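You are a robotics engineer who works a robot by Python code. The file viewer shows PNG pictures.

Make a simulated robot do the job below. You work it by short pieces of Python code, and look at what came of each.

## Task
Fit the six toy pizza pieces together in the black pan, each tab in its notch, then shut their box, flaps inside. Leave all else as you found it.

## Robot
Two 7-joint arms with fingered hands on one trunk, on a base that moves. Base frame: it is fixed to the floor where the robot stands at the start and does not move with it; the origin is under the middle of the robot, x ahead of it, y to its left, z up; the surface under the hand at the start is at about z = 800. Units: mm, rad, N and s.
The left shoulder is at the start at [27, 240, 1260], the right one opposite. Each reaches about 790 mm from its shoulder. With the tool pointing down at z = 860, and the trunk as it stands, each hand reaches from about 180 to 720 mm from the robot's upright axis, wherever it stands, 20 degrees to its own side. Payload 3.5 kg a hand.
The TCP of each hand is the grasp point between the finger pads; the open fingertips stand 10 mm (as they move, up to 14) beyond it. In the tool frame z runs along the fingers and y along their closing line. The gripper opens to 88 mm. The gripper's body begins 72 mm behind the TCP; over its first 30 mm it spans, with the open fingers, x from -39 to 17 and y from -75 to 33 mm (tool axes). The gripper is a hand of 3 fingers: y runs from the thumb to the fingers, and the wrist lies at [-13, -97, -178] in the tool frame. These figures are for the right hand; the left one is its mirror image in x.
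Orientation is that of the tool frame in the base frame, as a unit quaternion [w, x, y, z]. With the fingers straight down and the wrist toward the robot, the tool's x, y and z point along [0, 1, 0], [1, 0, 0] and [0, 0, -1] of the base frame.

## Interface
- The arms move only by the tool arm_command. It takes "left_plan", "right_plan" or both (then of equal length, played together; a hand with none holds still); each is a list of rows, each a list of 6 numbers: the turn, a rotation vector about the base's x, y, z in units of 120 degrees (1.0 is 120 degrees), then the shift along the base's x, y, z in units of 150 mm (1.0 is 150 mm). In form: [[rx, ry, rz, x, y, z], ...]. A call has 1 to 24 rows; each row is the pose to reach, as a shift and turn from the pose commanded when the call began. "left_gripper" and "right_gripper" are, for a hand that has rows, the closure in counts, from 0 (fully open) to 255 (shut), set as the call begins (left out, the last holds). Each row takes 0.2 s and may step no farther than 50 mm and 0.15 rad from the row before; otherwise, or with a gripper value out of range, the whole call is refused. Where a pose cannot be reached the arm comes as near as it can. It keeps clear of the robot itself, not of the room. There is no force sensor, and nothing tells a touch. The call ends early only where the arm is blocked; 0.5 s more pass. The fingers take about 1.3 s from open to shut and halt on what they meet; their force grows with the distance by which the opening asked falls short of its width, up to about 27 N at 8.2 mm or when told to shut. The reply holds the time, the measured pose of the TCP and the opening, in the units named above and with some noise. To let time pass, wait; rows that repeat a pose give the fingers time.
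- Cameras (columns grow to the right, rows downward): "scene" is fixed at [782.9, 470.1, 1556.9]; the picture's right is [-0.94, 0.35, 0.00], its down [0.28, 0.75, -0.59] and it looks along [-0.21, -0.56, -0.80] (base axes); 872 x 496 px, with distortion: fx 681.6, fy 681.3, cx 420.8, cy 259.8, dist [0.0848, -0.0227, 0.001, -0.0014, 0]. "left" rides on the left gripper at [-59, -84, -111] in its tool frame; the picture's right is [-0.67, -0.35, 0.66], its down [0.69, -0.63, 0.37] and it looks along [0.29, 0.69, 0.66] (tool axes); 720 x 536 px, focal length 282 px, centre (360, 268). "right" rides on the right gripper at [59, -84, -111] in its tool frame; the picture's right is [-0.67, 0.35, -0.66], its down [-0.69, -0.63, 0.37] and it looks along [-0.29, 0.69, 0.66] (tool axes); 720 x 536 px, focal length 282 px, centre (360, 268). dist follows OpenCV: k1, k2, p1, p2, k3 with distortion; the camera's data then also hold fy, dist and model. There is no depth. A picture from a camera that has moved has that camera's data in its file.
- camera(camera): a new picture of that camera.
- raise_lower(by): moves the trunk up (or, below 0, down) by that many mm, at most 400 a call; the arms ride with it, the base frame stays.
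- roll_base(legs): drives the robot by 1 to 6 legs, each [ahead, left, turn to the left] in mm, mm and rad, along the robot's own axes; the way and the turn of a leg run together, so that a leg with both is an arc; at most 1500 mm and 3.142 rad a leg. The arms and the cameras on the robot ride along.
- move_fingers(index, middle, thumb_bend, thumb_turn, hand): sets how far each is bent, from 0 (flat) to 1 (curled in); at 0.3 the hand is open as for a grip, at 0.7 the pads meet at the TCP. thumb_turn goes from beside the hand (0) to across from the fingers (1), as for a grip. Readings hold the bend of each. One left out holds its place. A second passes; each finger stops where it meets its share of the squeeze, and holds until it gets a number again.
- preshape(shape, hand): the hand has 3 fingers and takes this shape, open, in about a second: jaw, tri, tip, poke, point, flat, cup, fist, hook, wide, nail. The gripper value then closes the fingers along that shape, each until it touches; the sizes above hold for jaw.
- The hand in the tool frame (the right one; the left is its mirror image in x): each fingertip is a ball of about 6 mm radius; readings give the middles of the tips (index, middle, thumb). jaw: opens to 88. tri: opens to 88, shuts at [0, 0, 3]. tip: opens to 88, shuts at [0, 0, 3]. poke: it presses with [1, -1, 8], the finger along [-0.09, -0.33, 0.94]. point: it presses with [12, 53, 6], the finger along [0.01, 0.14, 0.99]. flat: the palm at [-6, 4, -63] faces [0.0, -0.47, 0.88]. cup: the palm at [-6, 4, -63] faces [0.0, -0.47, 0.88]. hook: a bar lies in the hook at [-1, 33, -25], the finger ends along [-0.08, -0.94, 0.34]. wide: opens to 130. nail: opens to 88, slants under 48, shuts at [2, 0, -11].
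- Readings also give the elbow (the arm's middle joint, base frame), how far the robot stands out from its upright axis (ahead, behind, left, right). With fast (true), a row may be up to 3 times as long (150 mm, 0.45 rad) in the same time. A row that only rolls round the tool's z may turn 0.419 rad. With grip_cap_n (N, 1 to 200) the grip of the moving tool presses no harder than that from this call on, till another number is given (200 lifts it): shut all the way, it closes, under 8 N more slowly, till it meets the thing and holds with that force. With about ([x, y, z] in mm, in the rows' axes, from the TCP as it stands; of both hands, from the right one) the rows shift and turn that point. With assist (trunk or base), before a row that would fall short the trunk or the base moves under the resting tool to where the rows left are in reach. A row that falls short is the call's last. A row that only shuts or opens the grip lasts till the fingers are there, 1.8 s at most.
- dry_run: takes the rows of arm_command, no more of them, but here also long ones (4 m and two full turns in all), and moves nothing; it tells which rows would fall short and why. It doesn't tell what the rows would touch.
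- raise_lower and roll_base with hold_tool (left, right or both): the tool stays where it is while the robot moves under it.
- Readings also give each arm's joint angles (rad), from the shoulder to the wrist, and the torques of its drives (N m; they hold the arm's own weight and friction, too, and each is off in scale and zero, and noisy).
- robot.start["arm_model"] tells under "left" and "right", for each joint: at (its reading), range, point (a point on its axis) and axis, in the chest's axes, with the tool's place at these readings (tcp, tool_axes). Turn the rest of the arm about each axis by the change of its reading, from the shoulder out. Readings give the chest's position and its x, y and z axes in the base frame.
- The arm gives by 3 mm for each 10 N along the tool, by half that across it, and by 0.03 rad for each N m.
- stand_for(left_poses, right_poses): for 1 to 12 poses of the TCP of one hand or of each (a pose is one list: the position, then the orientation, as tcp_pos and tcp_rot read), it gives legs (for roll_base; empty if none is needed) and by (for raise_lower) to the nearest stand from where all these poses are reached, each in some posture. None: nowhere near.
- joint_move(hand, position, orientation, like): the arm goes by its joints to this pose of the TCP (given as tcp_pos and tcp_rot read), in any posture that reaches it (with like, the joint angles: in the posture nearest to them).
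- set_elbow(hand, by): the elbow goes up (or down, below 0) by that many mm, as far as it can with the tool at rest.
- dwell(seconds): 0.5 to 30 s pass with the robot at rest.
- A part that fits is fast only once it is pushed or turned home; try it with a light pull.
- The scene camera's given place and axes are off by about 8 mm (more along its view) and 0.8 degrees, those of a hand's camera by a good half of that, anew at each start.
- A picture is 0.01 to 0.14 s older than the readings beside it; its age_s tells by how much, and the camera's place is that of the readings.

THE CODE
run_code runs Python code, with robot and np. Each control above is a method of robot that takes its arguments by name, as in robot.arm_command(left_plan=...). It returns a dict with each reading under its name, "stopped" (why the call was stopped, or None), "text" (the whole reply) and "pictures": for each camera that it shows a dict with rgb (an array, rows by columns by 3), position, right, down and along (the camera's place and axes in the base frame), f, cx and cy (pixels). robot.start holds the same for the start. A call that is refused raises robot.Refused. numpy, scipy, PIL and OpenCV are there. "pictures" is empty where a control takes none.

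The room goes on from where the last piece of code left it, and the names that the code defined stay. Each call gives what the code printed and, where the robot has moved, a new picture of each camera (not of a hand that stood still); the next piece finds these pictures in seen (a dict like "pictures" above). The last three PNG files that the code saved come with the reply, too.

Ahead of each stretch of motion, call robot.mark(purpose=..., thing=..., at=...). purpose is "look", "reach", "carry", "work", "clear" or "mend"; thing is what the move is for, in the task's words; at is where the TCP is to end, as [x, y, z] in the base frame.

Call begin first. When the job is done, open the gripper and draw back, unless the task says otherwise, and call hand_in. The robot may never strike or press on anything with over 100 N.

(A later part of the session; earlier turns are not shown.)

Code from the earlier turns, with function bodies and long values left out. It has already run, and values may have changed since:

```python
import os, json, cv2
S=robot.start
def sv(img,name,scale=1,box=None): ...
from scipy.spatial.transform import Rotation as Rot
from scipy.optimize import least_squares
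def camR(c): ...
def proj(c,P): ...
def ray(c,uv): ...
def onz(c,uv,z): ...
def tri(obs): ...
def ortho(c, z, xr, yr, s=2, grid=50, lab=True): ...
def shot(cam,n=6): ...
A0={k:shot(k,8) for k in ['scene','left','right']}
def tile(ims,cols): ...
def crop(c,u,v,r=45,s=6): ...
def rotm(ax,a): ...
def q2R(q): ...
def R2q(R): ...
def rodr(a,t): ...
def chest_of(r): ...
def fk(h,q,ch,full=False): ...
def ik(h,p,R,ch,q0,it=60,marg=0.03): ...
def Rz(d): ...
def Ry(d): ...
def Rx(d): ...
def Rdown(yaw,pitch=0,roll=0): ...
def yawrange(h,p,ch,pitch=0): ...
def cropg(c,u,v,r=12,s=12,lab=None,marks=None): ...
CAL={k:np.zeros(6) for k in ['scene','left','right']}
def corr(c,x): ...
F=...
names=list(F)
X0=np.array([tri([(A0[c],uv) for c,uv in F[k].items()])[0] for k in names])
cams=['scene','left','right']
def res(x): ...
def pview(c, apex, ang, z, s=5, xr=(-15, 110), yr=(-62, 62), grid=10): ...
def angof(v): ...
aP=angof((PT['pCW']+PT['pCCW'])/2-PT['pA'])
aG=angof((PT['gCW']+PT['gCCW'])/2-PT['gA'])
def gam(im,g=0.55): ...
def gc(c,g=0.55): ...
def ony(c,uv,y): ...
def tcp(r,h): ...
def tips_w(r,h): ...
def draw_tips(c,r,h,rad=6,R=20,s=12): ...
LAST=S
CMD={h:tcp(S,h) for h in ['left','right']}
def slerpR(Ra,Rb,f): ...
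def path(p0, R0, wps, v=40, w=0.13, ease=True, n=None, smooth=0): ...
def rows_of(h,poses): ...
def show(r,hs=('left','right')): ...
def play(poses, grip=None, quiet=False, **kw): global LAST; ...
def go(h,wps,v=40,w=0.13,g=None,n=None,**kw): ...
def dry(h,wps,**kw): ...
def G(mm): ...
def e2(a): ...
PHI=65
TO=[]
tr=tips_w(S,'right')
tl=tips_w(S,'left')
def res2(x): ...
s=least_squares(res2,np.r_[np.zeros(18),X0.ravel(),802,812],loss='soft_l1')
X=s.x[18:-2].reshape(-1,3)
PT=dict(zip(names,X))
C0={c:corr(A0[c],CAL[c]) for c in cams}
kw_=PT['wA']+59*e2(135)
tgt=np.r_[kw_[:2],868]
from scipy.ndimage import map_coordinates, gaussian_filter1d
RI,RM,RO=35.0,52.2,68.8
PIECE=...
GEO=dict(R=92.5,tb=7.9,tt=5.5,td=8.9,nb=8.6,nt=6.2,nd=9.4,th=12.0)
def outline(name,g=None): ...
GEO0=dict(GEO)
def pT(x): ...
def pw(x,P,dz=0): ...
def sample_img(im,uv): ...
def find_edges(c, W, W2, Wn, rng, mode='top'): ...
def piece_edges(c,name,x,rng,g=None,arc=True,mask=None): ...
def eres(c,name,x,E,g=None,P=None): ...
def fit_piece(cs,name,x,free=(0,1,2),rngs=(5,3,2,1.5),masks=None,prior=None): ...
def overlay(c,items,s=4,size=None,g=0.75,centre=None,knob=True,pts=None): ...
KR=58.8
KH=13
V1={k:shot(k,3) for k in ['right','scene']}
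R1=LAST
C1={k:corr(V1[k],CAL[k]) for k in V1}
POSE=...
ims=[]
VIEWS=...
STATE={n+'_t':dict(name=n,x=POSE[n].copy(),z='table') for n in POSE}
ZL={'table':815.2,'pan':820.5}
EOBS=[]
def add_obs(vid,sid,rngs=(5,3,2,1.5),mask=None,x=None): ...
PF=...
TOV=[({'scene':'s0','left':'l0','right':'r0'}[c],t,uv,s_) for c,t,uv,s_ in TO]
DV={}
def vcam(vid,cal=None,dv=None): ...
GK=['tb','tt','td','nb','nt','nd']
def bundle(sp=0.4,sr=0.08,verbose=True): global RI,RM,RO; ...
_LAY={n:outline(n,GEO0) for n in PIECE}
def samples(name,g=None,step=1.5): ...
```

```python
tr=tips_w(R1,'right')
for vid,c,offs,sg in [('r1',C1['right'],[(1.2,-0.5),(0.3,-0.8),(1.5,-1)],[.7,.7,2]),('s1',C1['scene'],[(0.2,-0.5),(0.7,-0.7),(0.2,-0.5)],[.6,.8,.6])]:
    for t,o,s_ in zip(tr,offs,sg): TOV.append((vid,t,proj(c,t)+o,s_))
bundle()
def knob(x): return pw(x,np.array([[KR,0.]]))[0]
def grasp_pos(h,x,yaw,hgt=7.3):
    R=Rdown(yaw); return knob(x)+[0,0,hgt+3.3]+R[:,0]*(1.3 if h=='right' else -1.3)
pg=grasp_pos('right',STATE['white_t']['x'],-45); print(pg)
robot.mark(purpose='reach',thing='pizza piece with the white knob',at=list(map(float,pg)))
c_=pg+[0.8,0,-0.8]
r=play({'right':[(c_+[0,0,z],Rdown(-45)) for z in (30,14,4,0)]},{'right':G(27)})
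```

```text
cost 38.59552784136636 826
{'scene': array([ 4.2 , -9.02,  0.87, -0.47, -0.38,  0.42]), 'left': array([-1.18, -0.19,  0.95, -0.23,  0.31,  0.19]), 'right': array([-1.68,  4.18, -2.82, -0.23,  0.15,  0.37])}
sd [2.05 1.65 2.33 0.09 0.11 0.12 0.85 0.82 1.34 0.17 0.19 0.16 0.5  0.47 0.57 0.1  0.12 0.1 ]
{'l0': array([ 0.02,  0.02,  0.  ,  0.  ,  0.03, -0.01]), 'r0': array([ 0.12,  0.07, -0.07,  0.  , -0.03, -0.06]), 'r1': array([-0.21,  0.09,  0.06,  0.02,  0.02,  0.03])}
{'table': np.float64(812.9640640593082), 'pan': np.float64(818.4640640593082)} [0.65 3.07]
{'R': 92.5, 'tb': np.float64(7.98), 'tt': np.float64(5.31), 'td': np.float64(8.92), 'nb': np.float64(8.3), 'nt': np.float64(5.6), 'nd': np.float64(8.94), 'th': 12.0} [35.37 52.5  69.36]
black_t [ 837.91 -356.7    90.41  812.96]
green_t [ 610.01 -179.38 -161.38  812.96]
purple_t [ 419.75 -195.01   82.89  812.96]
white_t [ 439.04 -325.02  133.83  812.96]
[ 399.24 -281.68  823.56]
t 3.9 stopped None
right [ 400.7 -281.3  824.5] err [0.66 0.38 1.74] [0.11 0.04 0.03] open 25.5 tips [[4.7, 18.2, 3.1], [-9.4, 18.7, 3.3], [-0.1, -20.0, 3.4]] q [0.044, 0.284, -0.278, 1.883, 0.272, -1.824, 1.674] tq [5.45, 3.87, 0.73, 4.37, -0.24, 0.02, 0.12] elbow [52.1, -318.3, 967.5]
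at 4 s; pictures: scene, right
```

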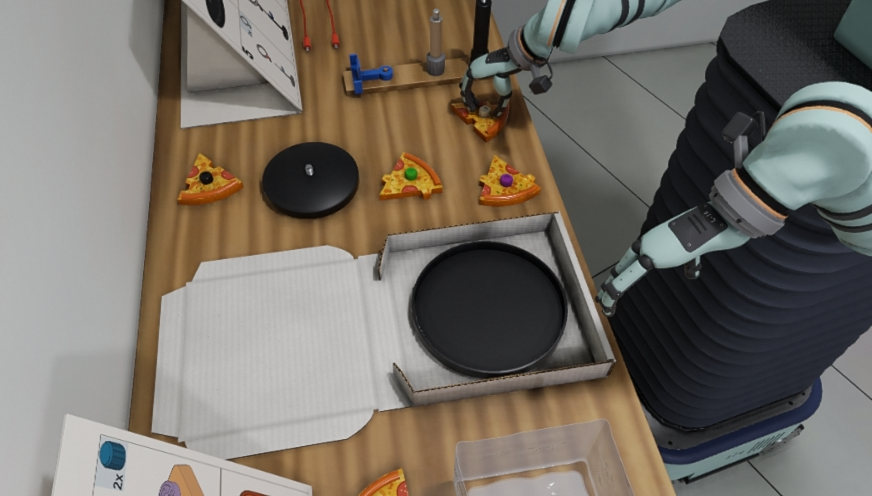

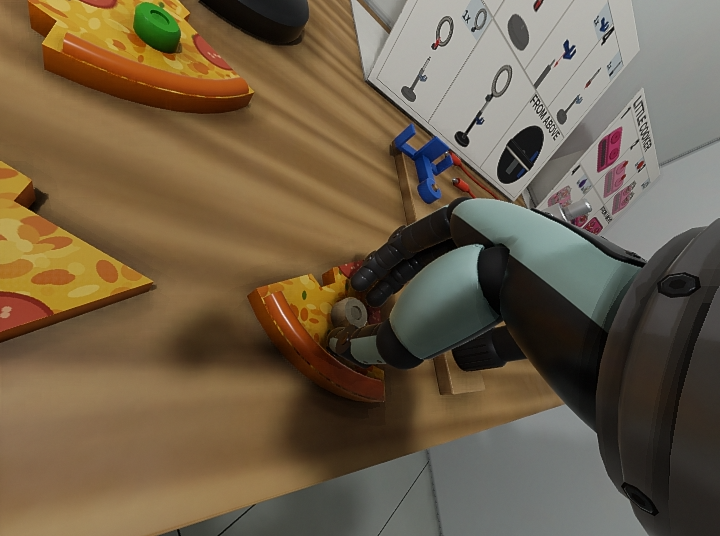

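```python
VIEWS['r2']=('right',shot('right',3)); R2=LAST
c=vcam('r2'); 
print(add_obs('r2','green_t'),add_obs('r2','purple_t'))
x,i=fit_piece([c],'white',STATE['white_t']['x'],rngs=(2,1.5)); print(x,i)
i1=overlay(c,[('white',STATE['white_t']['x'])],800,g=0.55)
robot.mark(purpose='reach',thing='pizza piece with the white knob',at=list(map(float,CMD['right'][0])))
r=play({'right':[CMD['right']]},{'right':255},grip_cap_n=14)
VIEWS['r3']=('right',shot('right',3)); R3=LAST
c=vcam('r3')
sv(tile([i1,overlay(c,[('white',STATE['white_t']['x'])],800,g=0.55)],2),'a.png')
```

```text
(array([ 610.04, -180.68, -162.1 ,  812.96]), {'n': 15, 'inl': 15, 'med': 0.06, 'sd': array([0.16, 0.14, 0.34])}) (array([ 420.14, -196.1 ,   82.9 ,  812.96]), {'n': 51, 'inl': 47, 'med': 0.06, 'sd': array([0.04, 0.04, 0.07])})
[ 439.64 -325.55  133.98  812.96] {'n': 36, 'inl': 35, 'med': 0.09, 'sd': array([0.11, 0.1 , 0.11])}
t 5.2 stopped None
right [ 399.6 -283.2  826.1] err [-0.44 -1.52  3.34] [0.11 0.04 0.03] open 9.9 tips [[5.2, 12.1, 3.8], [-9.0, 11.2, 4.5], [-0.2, -11.4, 2.1]] q [0.044, 0.284, -0.278, 1.883, 0.274, -1.826, 1.674] tq [5.54, 3.33, 0.73, 4.15, -0.07, -0.08, 0.1] elbow [52.1, -318.3, 967.5]
at 5 s; pictures: scene, right, a.png
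```

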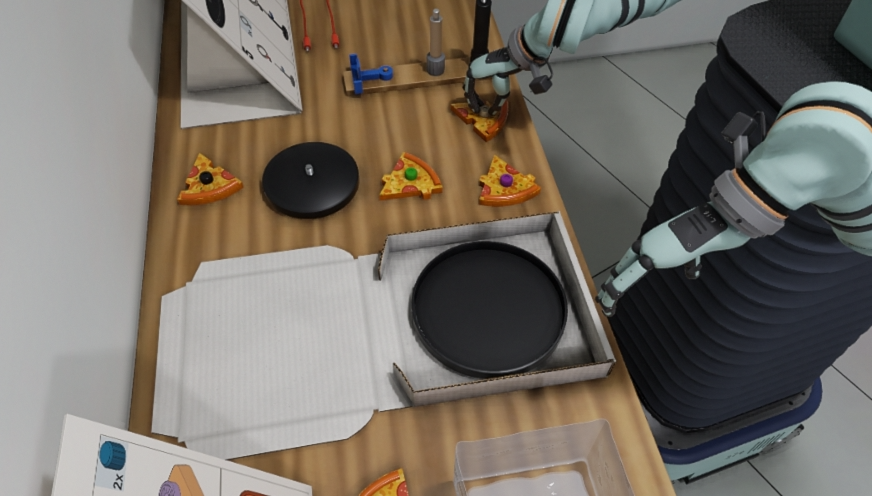

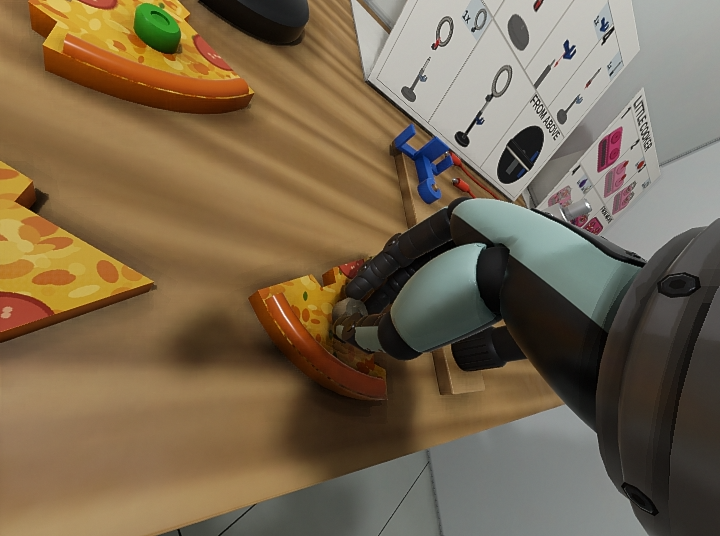

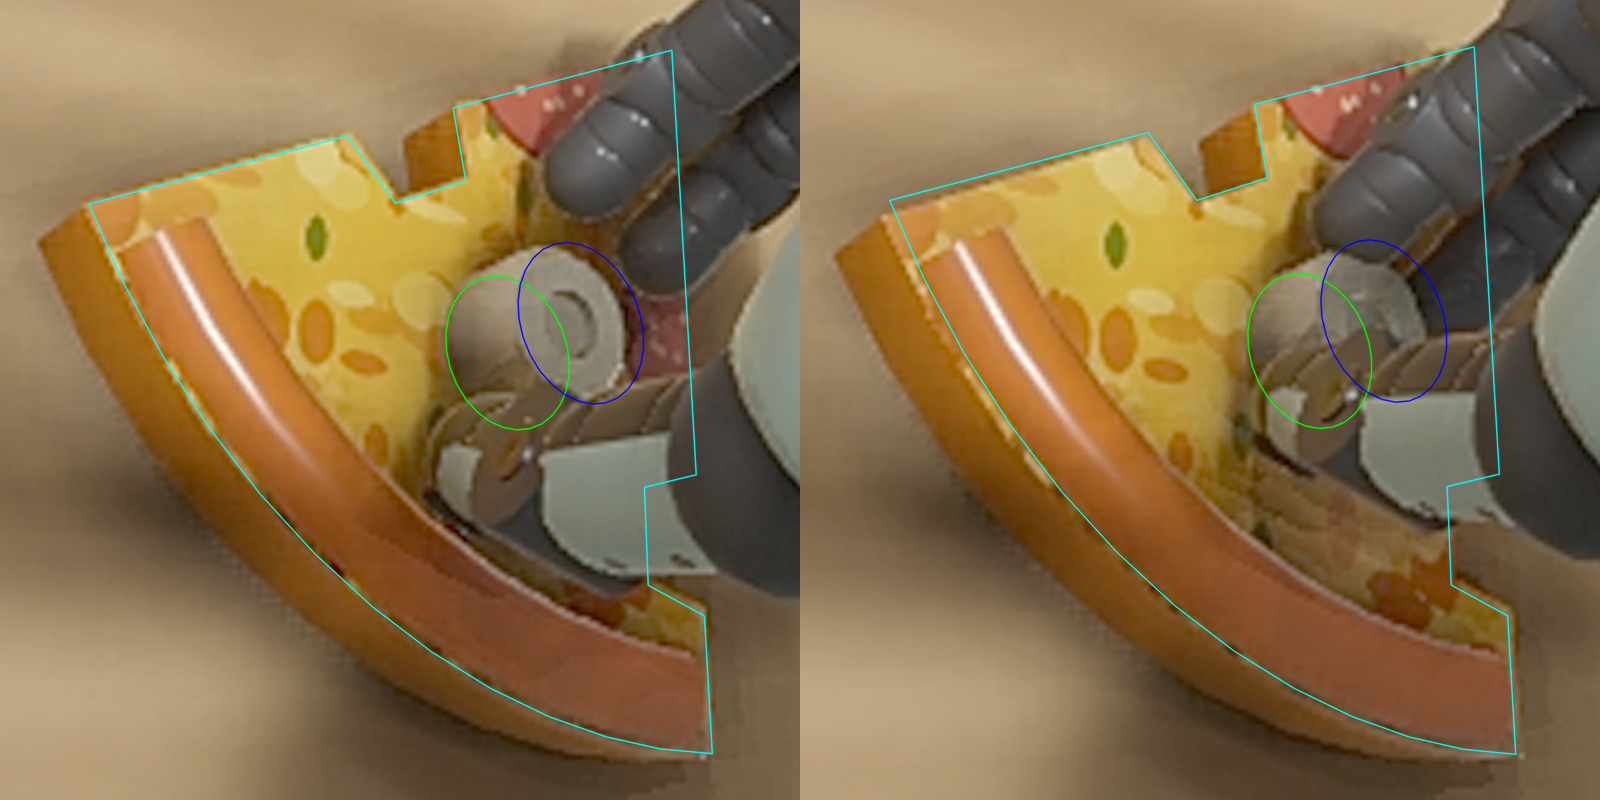

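```python
for v,r_ in [('r0',S),('r1',R1),('r2',R2),('r3',R3)]:
    c=VIEWS[v][1]; p,R=tcp(r_,'right'); print(v,c['position'],R.T@(c['position']-p),(R.T@camR(c).T).ravel()*100, fk('right',r_['right_joint angles'],chest_of(r_))[0]-p, r_['chest position'])
print(fit_piece([vcam('r3')],'white',STATE['white_t']['x'],rngs=(3,2,1.5)))
robot.mark(purpose='carry',thing='pizza piece with the white knob',at=[517.0,-1.0,832.0])
p,R=CMD['right']
r=play({'right':[(p+[0,0,z],R) for z in (5,16,35,55)]})
```

```text
r0 [ 358.4  -74.1 1094.2] [  59.2  -84.2 -111.1] [-67.   -68.5  -28.61  34.85 -63.05  69.35 -65.55  36.5   66.12] [-0.88 -0.41  3.48] [-16.4, -0.0, 1260.2]
r1 [ 378.2 -178.9  980.8] [  59.03  -84.11 -110.4 ] [-66.94 -68.61 -28.48  34.99 -62.94  69.39 -65.53  36.49  66.14] [-0.06 -1.9   2.59] [-16.1, -1.6, 1260.9]
r2 [ 381.2 -181.4  935.1] [  56.98  -84.6  -110.4 ] [-66.92 -68.66 -28.42  34.94 -62.83  69.51 -65.58  36.58  66.03] [-2.04 -0.99  1.97] [-16.3, -0.7, 1259.1]
r3 [ 380.8 -180.4  935.1] [  59.52  -86.16 -108.8 ] [-66.89 -68.64 -28.52  34.96 -62.91  69.43 -65.6   36.47  66.08] [-1.4   1.04  0.42] [-16.5, -0.6, 1259.2]
(array([ 440.02, -324.38,  135.29,  812.96]), {'n': 37, 'inl': 34, 'med': 0.07, 'sd': array([0.09, 0.09, 0.09])})
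t 6.4 stopped None
right [ 399.4 -283.4  881.5] err [-0.64 -1.72  3.74] [0.11 0.04 0.18] open 10.0 tips [[4.4, 10.8, 3.7], [-9.0, 10.8, 3.6], [-0.2, -11.4, 2.1]] q [0.07, 0.222, -0.19, 2.033, 0.363, -2.039, 1.628] tq [6.54, 2.45, 0.34, 4.15, -0.25, -0.07, 0.17] elbow [61.2, -298.7, 962.3]
at 6 s; pictures: scene, right
```

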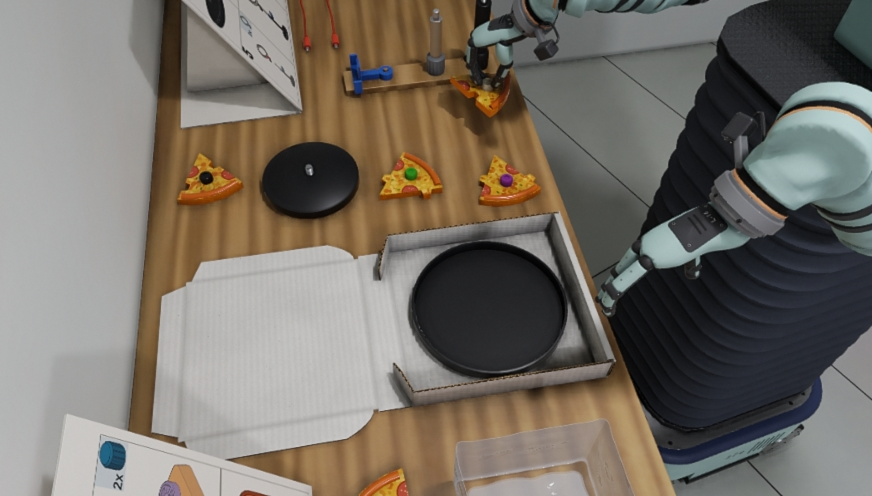

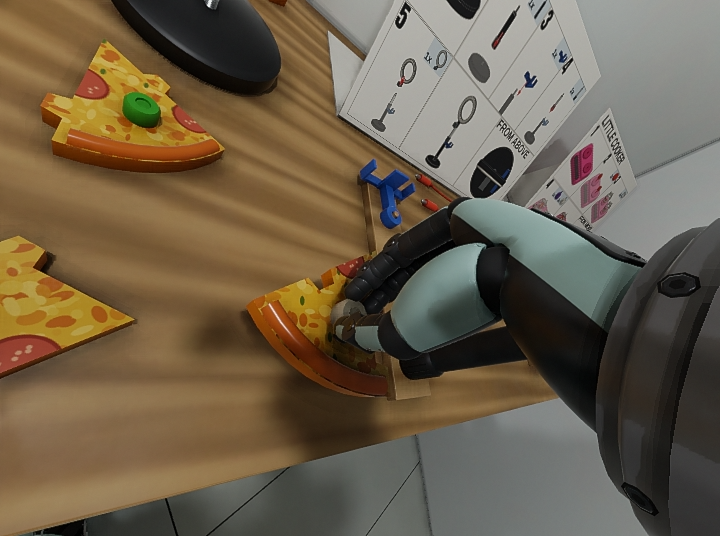

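```python
MOUNT={'right':np.array([59.,-84.4,-110.6]),'left':np.array([-59.,-84.4,-110.6])}
MROT={h:tcp(S,h)[1].T@camR(A0[h]).T for h in ['left','right']}
def tcp_cam(raw,h):
    R=camR(raw).T@MROT[h].T; return np.asarray(raw['position'])-R@MOUNT[h],R
VIEWS['r4']=('right',shot('right',3)); VIEWS['s4']=('scene',shot('scene',3)); R4=LAST
print(tcp_cam(VIEWS['r3'][1],'right')[0],tcp_cam(VIEWS['r4'][1],'right')[0],CMD['right'][0])
print(add_obs('r4','green_t'),add_obs('r4','purple_t'))
cr,cs=vcam('r4'),vcam('s4')
best=[]
for tx in (-8,0,8):
  for ty in (-10,0,10):
    x,i=fit_piece([cr,cs],'white',[440,-324.4,135.3,868,tx,ty],free=range(6),rngs=(5,4,3,2,1.5),prior=[3,3,5,2,10,10]); best.append((i['inl'],x,i))
best.sort(key=lambda a:-a[0])
for b in best[:4]: print(b)
x=best[0][1]; xh=x
sv(tile([overlay(cr,[('white',x)],800,g=0.55),overlay(cs,[('white',x)],800,g=0.55)],2),'a.png')
```

```text
[ 398.89 -281.62  824.36] [ 398.67 -282.52  879.77] [ 400.04 -281.68  877.76]
(array([ 607.8 , -180.38, -161.33,  812.96]), {'n': 69, 'inl': 60, 'med': 0.12, 'sd': array([0.07, 0.05, 0.06])}) (array([ 418.8 , -195.83,   82.93,  812.96]), {'n': 55, 'inl': 49, 'med': 0.08, 'sd': array([0.05, 0.05, 0.09])})
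(66, array([ 442.21, -323.93,  138.49,  865.36,    1.51,    6.08]), {'n': 69, 'inl': 66, 'med': 0.11, 'sd': array([0.13, 0.16, 0.11, 0.21, 0.31, 0.33])})
(64, array([ 442.1 , -323.89,  138.38,  866.43,    3.49,    4.91]), {'n': 68, 'inl': 64, 'med': 0.1, 'sd': array([0.13, 0.15, 0.12, 0.18, 0.26, 0.34])})
(64, array([ 442.11, -323.88,  138.4 ,  866.43,    3.49,    4.93]), {'n': 69, 'inl': 64, 'med': 0.1, 'sd': array([0.13, 0.15, 0.12, 0.18, 0.26, 0.34])})
(64, array([ 442.1 , -323.88,  138.38,  866.43,    3.49,    4.92]), {'n': 68, 'inl': 64, 'med': 0.1, 'sd': array([0.13, 0.15, 0.12, 0.18, 0.26, 0.34])})
at 6 s; pictures: a.png
```

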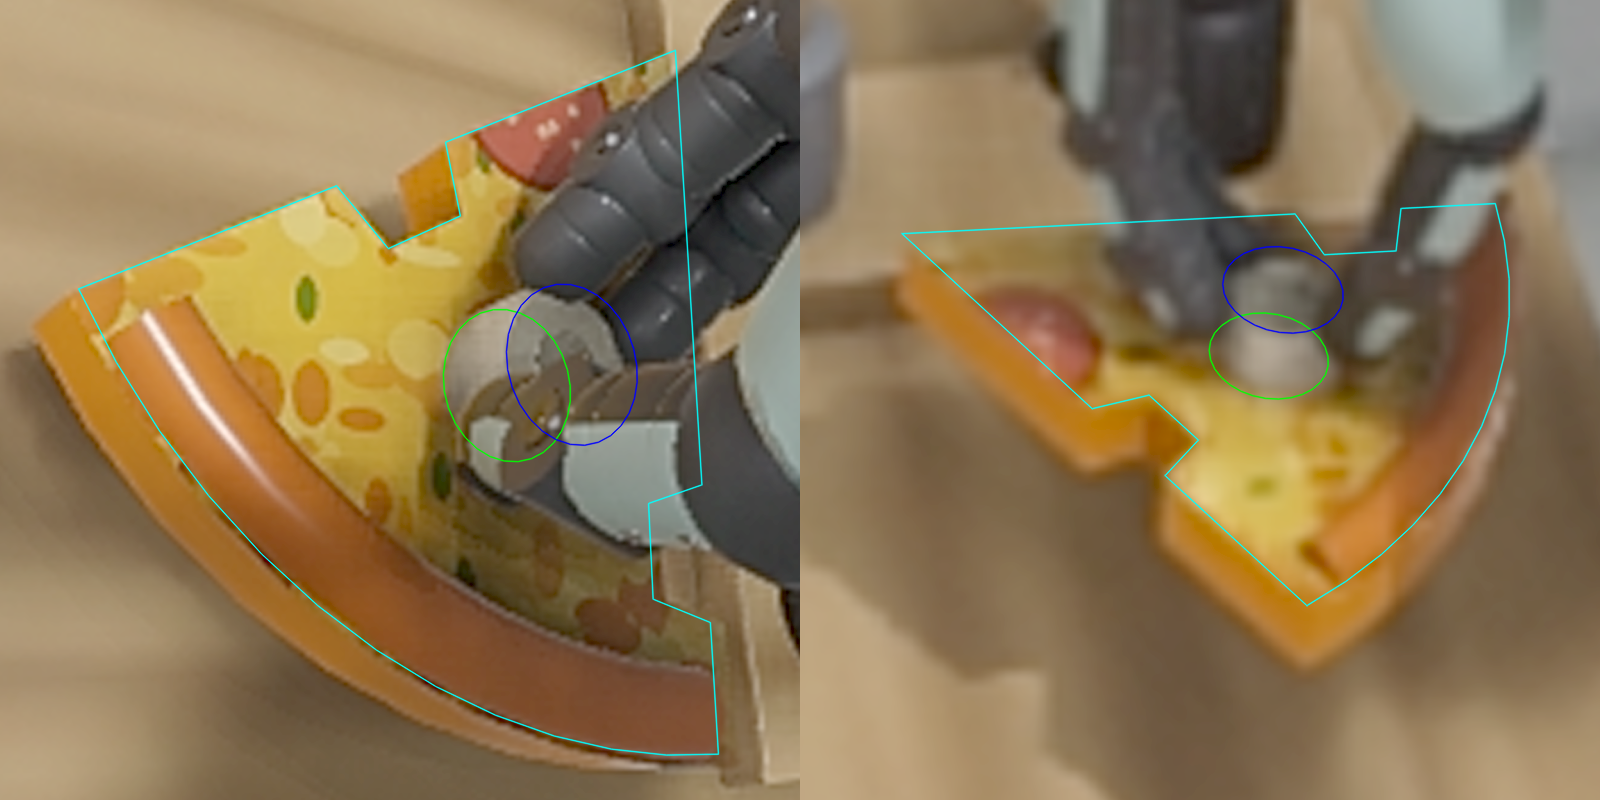

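```python
def inhand(x,vid,h):
    p,R=tcp_cam(VIEWS[vid][1],h); Rp,tp=pT(x); d=DV.get(vid,np.zeros(6))
    return R.T@Rp,R.T@(tp-d[:3]-p)
def hand_for(x,IH):
    Rp,tp=pT(x); R=Rp@IH[0].T; return tp-R@IH[1],R
def piece_from(p,R,IH):
    Rp=R@IH[0]; tp=p+R@IH[1]; k=np.array([59.,0,0])
    def f(y):
        a,b=pT(y); return np.r_[b-tp,Rot.from_matrix(a@Rp.T).as_rotvec()*50]
    return least_squares(f,np.r_[tp[:2],angof(Rp[:,0]),tp[2],0,0]).x
def yawof(R): return angof(R[:,1])
IH=inhand(xh,'r4','right'); print(IH)
PAN=np.array([539.5,51.,0])
def slot(n,z,d=1.5):
    a=PHI+60*['purple','black','red','white','green','yellow'].index(n); return np.r_[(PAN+d*e2(a))[:2],a,z]
pt_,Rt_=hand_for(slot('white',850)+np.r_[-8*e2(245)[:2],0,0],IH); print(pt_,yawof(Rt_),Rt_[:,2])
p,R=CMD['right']
wps=[(p+(pt_-p)*np.array([.25,.25,0])+[0,0,12],slerpR(R,Rt_,0.25)),(p+(pt_-p)*np.array([.9,.9,0])+[0,0,12],slerpR(R,Rt_,0.93)),(pt_+[0,0,8],Rt_)]
print(dry('right',wps))
robot.mark(purpose='carry',thing='pizza piece with the white knob',at=[float(pt_[0]),float(pt_[1]),832.0])
r=go('right',wps,v=35,w=0.125)
```

```text
(array([[-0.06, -1.  ,  0.02],
       [-0.99,  0.06, -0.11],
       [ 0.11, -0.03, -0.99]]), array([ 1.38, 59.75,  8.07]))
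[515.91   4.61 864.49] 61.757969226701434 [-0.07 -0.09 -0.99]
every row is in reach
right fingertips at the last pose, as now bent (base frame): [[517.0, 16.0, 871.0], [529.0, 10.0, 871.0], [510.0, -6.0, 874.0]]
t 10.7 stopped None
right [515.4   4.9 874.7] err [-0.51  0.29  2.21] [-0.21  0.02 -0.35] open 0.1 tips [[5.5, 1.7, 2.8], [-8.9, 0.9, 2.7], [-0.7, -2.4, 1.7]] q [0.822, 0.192, -0.644, 1.152, 1.222, -1.372, -0.002] tq [12.36, 2.54, 2.13, 3.79, 0.14, 0.18, 0.1] elbow [263.0, -244.4, 1062.6]
at 11 s; pictures: scene, right
```

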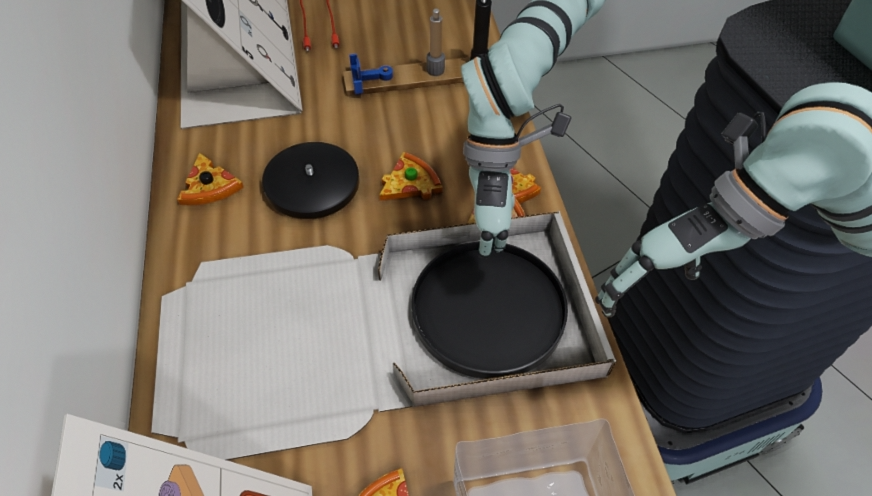

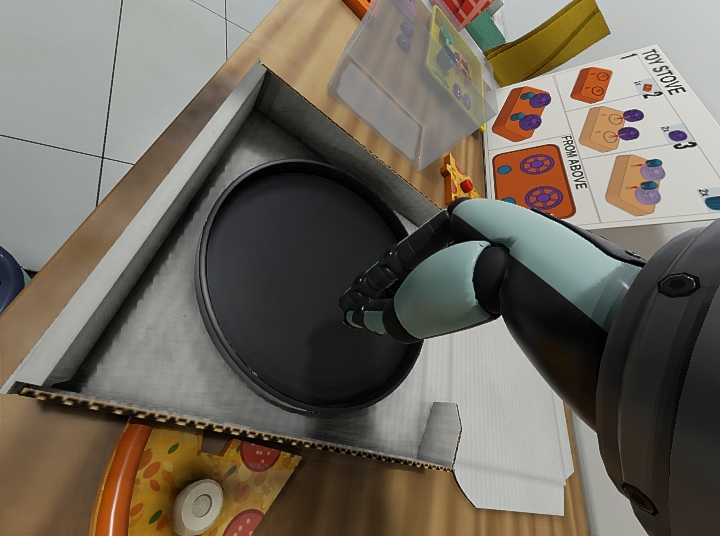

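```python
VIEWS['r5']=('right',shot('right',3)); VIEWS['s5']=('scene',shot('scene',3)); R5=LAST
cr,cs=vcam('r5'),vcam('s5')
sv(tile([ortho(gc(cr,0.7),813,(340,560),(-220,0),3.5,20),ortho(gc(cs,0.7),813,(340,560),(-220,0),3.5,20)],2),'a.png')
sv(gam(cr['rgb'],0.6),'b.png',5,(60,380,340,536))
print(fit_piece([cs],'purple',STATE['purple_t']['x'],rngs=(3,2,1.5)))
sv(overlay(cs,[('purple',STATE['purple_t']['x'])],800,size=55),'c.png')
```

```text
(array([ 416.77, -196.02,   80.32,  812.96]), {'n': 19, 'inl': 18, 'med': 0.08, 'sd': array([1.53, 0.66, 1.39])})
at 11 s; pictures: a.png, b.png, c.png
```

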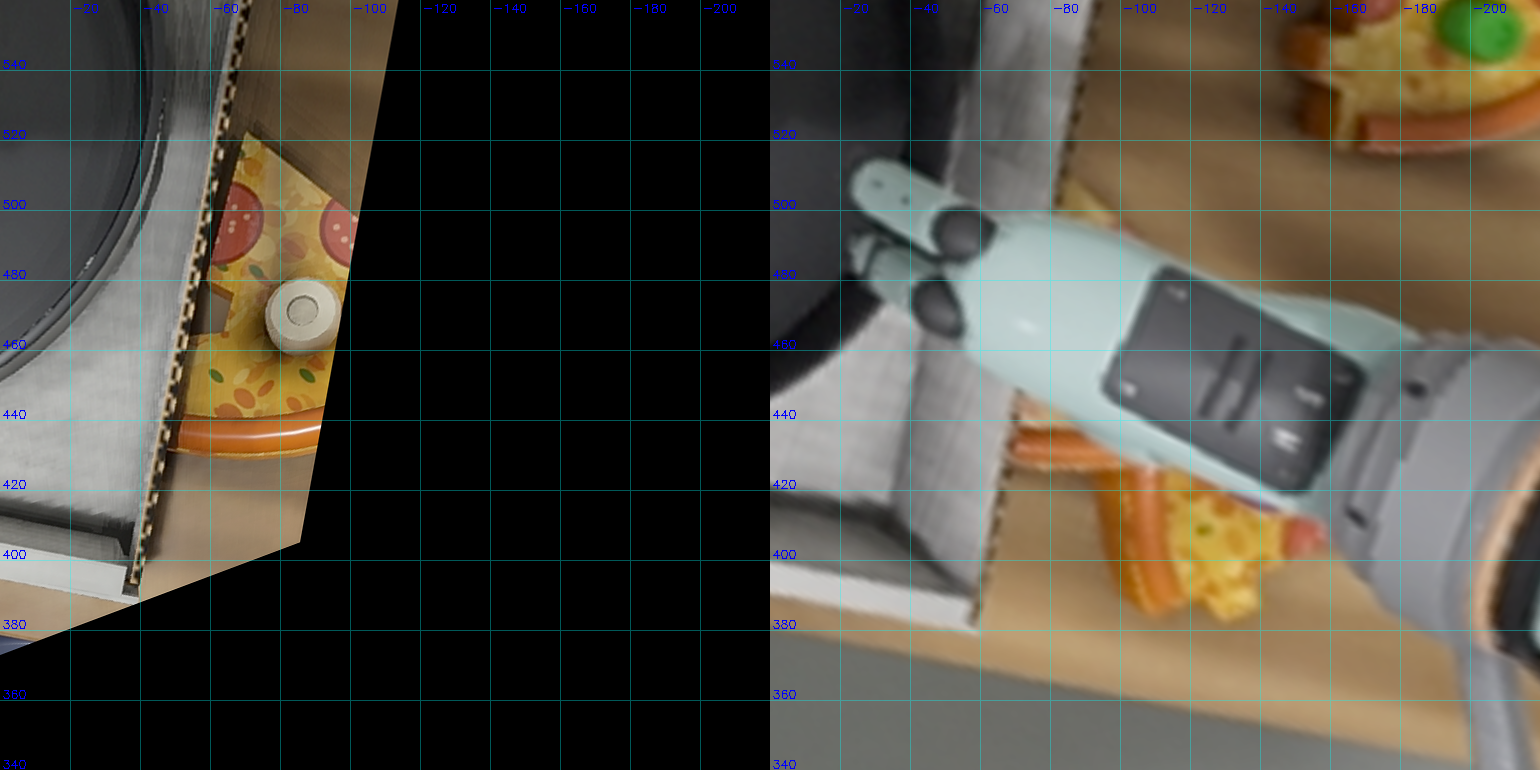

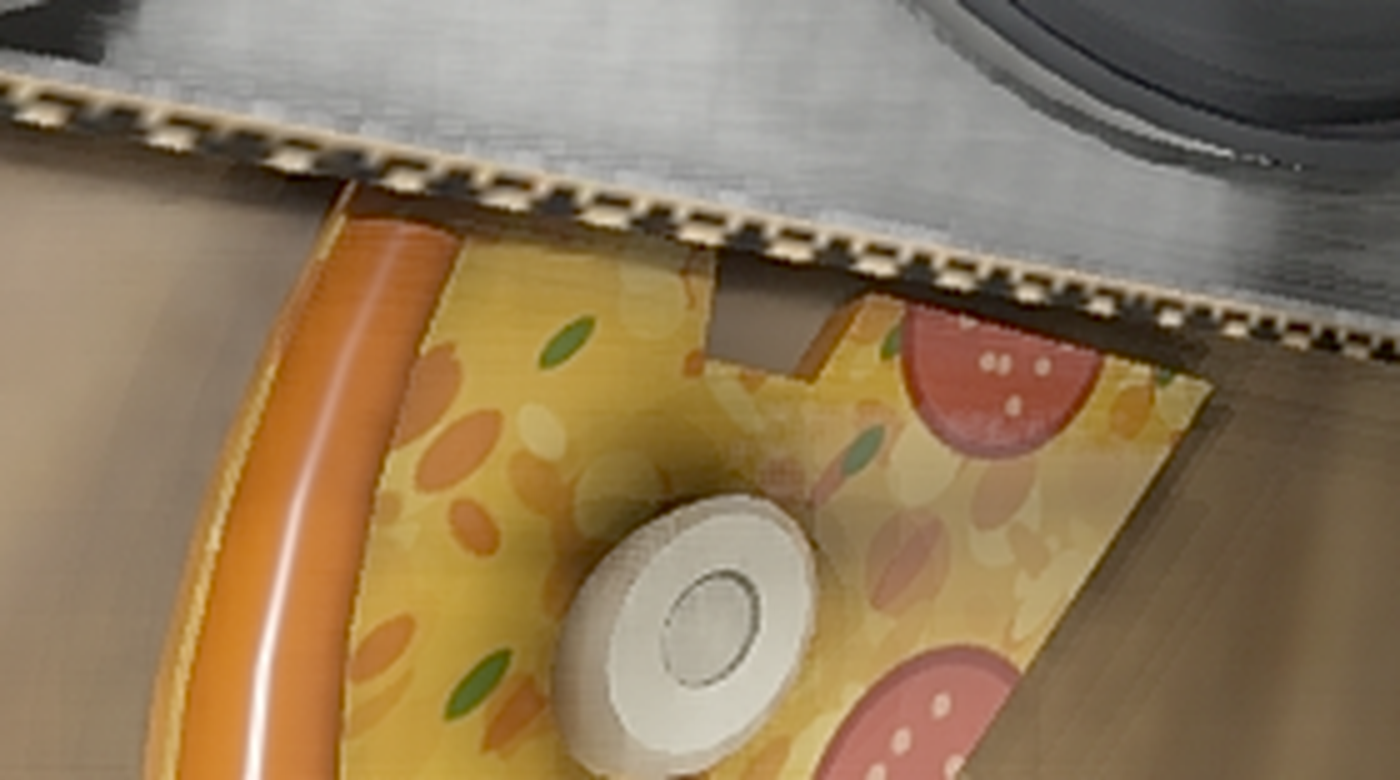

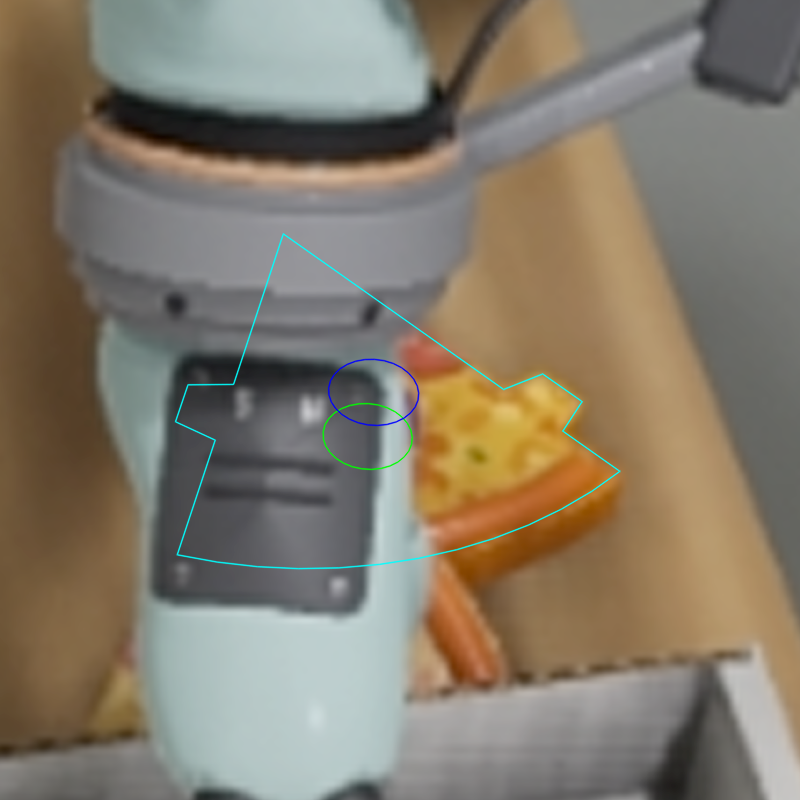

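```python
def side_view(c,x,s=22,w=18,h=(-8,22)):
    # picture plane: vertical plane through the knob axis, facing the camera
    k=knob(x); d=k-c['position']; d[2]=0; d/=np.linalg.norm(d); a=np.array([d[1],-d[0],0])
    U,Z=np.meshgrid(np.arange(-w,w,1/s),np.arange(h[1],h[0],-1/s)); uv=proj(c,k+U[...,None]*a+Z[...,None]*[0,0,1]).astype(np.float32)
    im=gam(cv2.remap(np.ascontiguousarray(c['rgb']),uv[...,0],uv[...,1],cv2.INTER_CUBIC),0.6).copy()
    for z in range(h[0],h[1],2):
        cv2.putText(im,str(z),(0,int((h[1]-z)*s)+4),0,0.4,(0,255,255),1)
        for u in range(-w,w,2): cv2.circle(im,(int((u+w)*s),int((h[1]-z)*s)),2 if u==0 else 1,(0,0,255),-1)
    cv2.putText(im,'el %.0f'%np.degrees(np.arcsin((c['position'][2]-k[2])/np.linalg.norm(c['position']-k))),(40,20),0,0.6,(255,0,0),2)
    return im
ims=[]
for v,n in [('r1','white'),('r2','white'),('r0','purple'),('r1','green'),('r2','green'),('s1','black')]:
    c=vcam(v); x,i=fit_piece([c],n,STATE[n+'_t']['x'],rngs=(3,2,1.5),prior=[1,1,.3]); ims.append(side_view(c,x,16))
sv(tile(ims,3),'a.png')
sv(tile([gam(crop(VIEWS[v][1],360,312,45,7),0.5) for v in ['r2','r4','r5']],3),'b.png')
print(R3['right_bend'],R4['right_bend'],R5['right_bend'],R2['right_bend'])
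```

```text
[0.65, 0.65, 0.65, 1.0] [0.66, 0.66, 0.65, 1.0] [0.71, 0.71, 0.7, 1.0] [0.58, 0.58, 0.59, 1.0]
at 11 s; pictures: a.png, b.png
```

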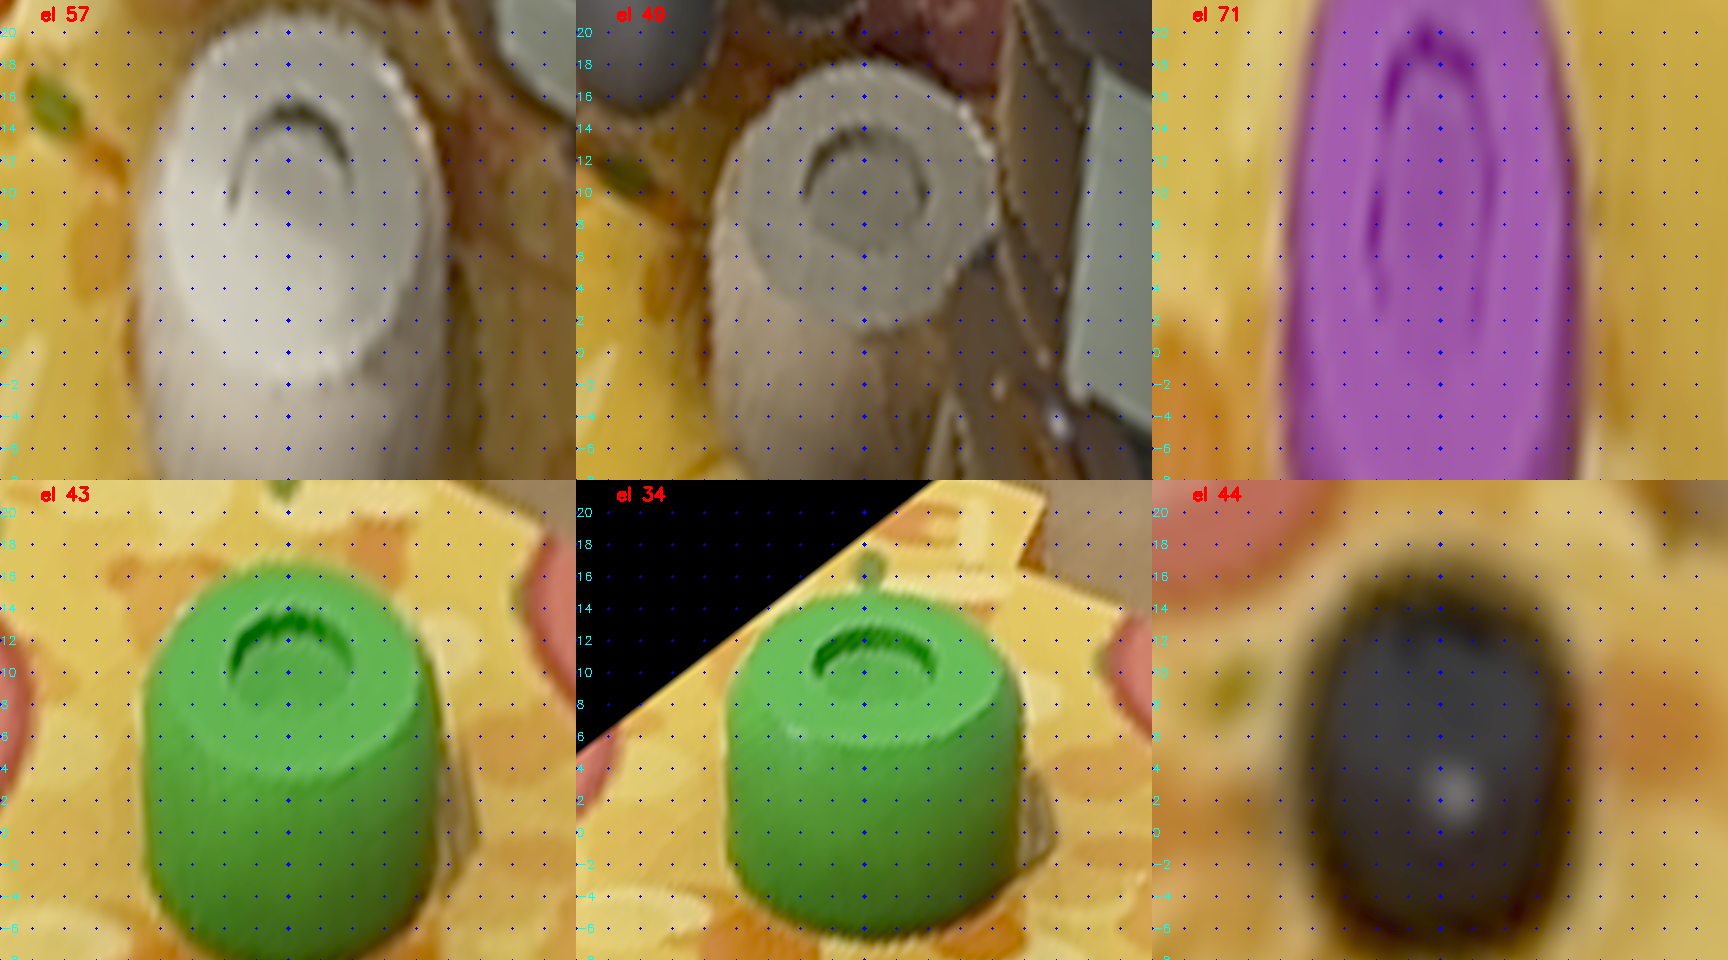

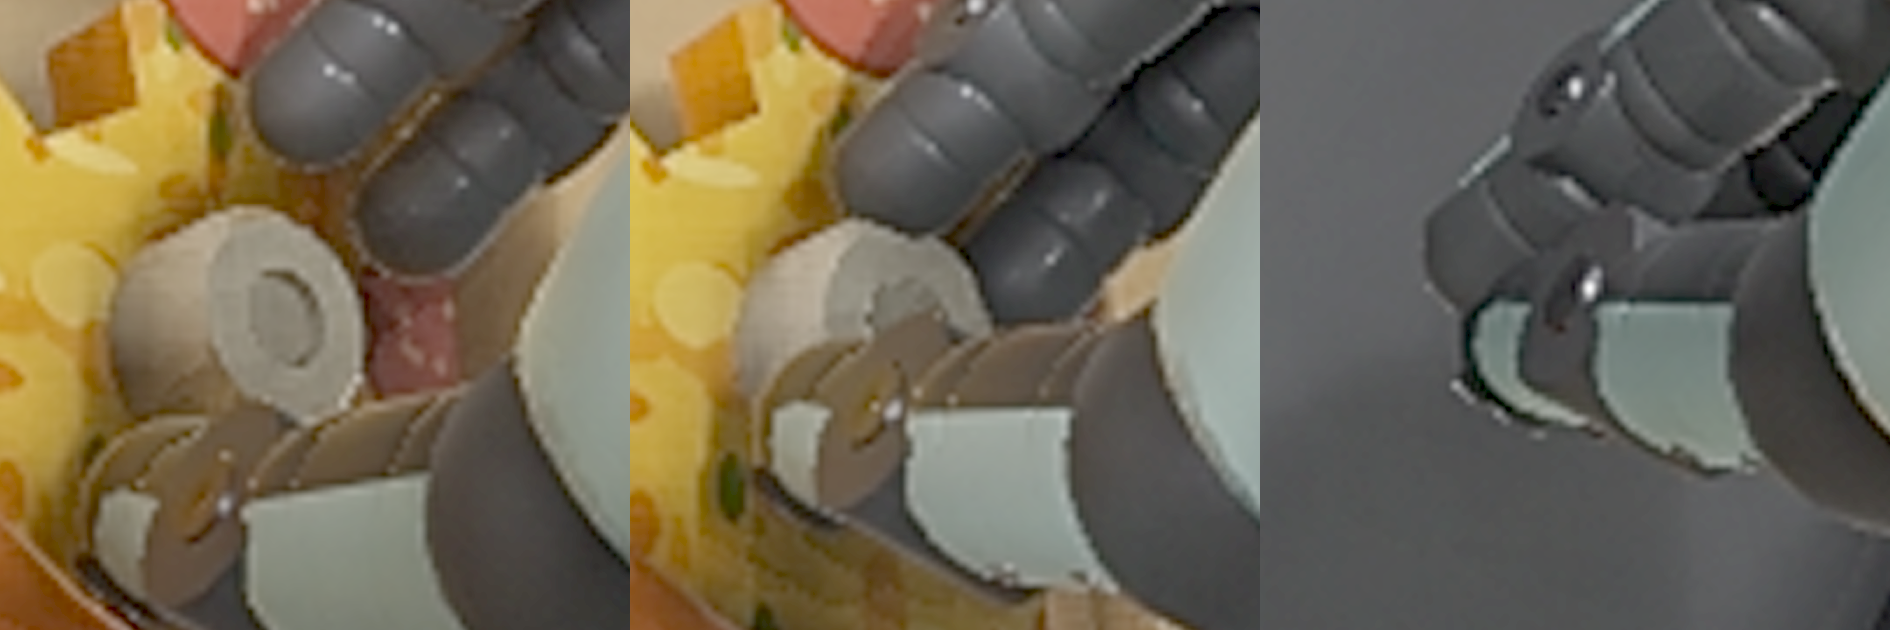

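```python
KH=10; KR=58.9
best=[]
for a in (193,196,199):
  for t in (8,12,15):
    for ap in [(521,-68),(520,-70)]:
        x,i=fit_piece([cr],'white',[ap[0],ap[1],a,813+29.4*np.sin(np.radians(t)),t*.866,-t*.5],free=range(6),rngs=(8,5,4,3,2,1.5),prior=[5,5,5,3,5,5]); best.append((i['inl'],x,i))
best.sort(key=lambda a:-a[0])
for b in best[:4]: print(b)
x=best[0][1]; xw=x; print(knob(x),pT(x)[0][:,2]); print(pw(x,outline('white'))[[0,5,17]])
sv(tile([overlay(cr,[('white',x)],800,g=0.55),overlay(cs,[('white',x)],800,g=0.55)],2),'a.png')
```

```text
(53, array([526.26, -67.4 , 194.57, 815.77,  40.61,  -9.46]), {'n': 62, 'inl': 53, 'med': 0.13, 'sd': array([0.15, 0.33, 0.18, 0.65, 1.14, 0.74])})
(53, array([526.25, -67.39, 194.56, 815.79,  40.64,  -9.48]), {'n': 62, 'inl': 53, 'med': 0.13, 'sd': array([0.15, 0.34, 0.18, 0.66, 1.17, 0.75])})
(53, array([526.26, -67.4 , 194.57, 815.78,  40.62,  -9.47]), {'n': 62, 'inl': 53, 'med': 0.13, 'sd': array([0.15, 0.34, 0.18, 0.65, 1.15, 0.75])})
(53, array([526.25, -67.39, 194.56, 815.8 ,  40.66,  -9.49]), {'n': 62, 'inl': 53, 'med': 0.13, 'sd': array([0.15, 0.34, 0.18, 0.67, 1.17, 0.76])})
[469.25 -82.22 815.75] [-0.02  0.67  0.75]
[[ 526.34  -70.79  806.86]
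 [ 437.35  -52.98  788.99]
 [ 460.04 -119.69  848.92]]
at 11 s; pictures: a.png
```

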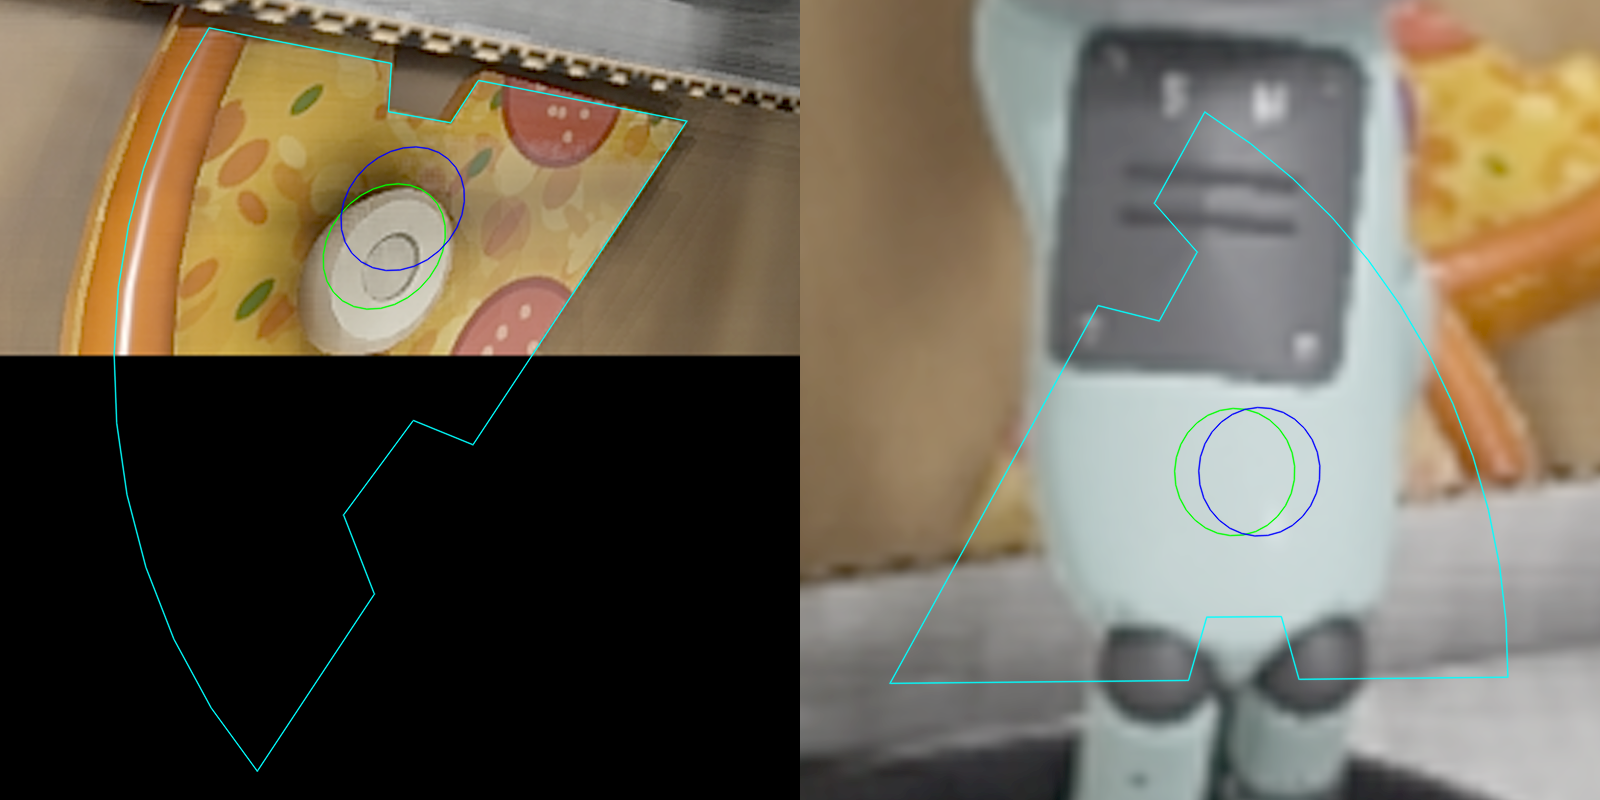

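```python
x0=np.array([520,-68,196,819,10.4,-6]); nrm=pT(x0)[0][:,2]; k=knob(x0); print(k,nrm)
def Ralign(n,yaw,pitch=0):
    a=np.cross([0,0,1.],n); s_=np.linalg.norm(a); Rt=np.eye(3) if s_<1e-9 else rodr(a/s_,np.arcsin(s_)); return Rt@Rdown(yaw,pitch)
Rg=Ralign(nrm,5,3); p=k+nrm*52
print(dry('right',[(p,Rg),(k+nrm*8,Rg)]))
robot.mark(purpose='mend',thing='pizza piece with the white knob',at=list(map(float,k+nrm*8.3)))
r=go('right',[(p,Rg)],g=G(30),w=0.14)
VIEWS['r6']=('right',shot('right',3)); VIEWS['s6']=('scene',shot('scene',3)); R6=LAST
```

```text
[463.38 -84.24 818.99] [0.05 0.2  0.98]
every row is in reach
right fingertips at the last pose, as now bent (base frame): [[465.0, -78.0, 825.0], [466.0, -92.0, 828.0], [462.0, -84.0, 827.0]]
t 13.5 stopped None
right [466.6 -73.8 871.5] err [ 0.6  -0.06  1.65] [-0.15  0.07  0.07] open 30.7 tips [[5.1, 19.9, 3.5], [-10.2, 21.6, 2.9], [0.0, -21.8, 1.7]] q [0.496, 0.216, -0.709, 1.676, 0.475, -1.812, 1.248] tq [9.62, -0.23, 1.74, 4.01, -0.14, -0.08, 0.09] elbow [183.0, -272.1, 1001.5]
at 13 s; pictures: scene, right
```

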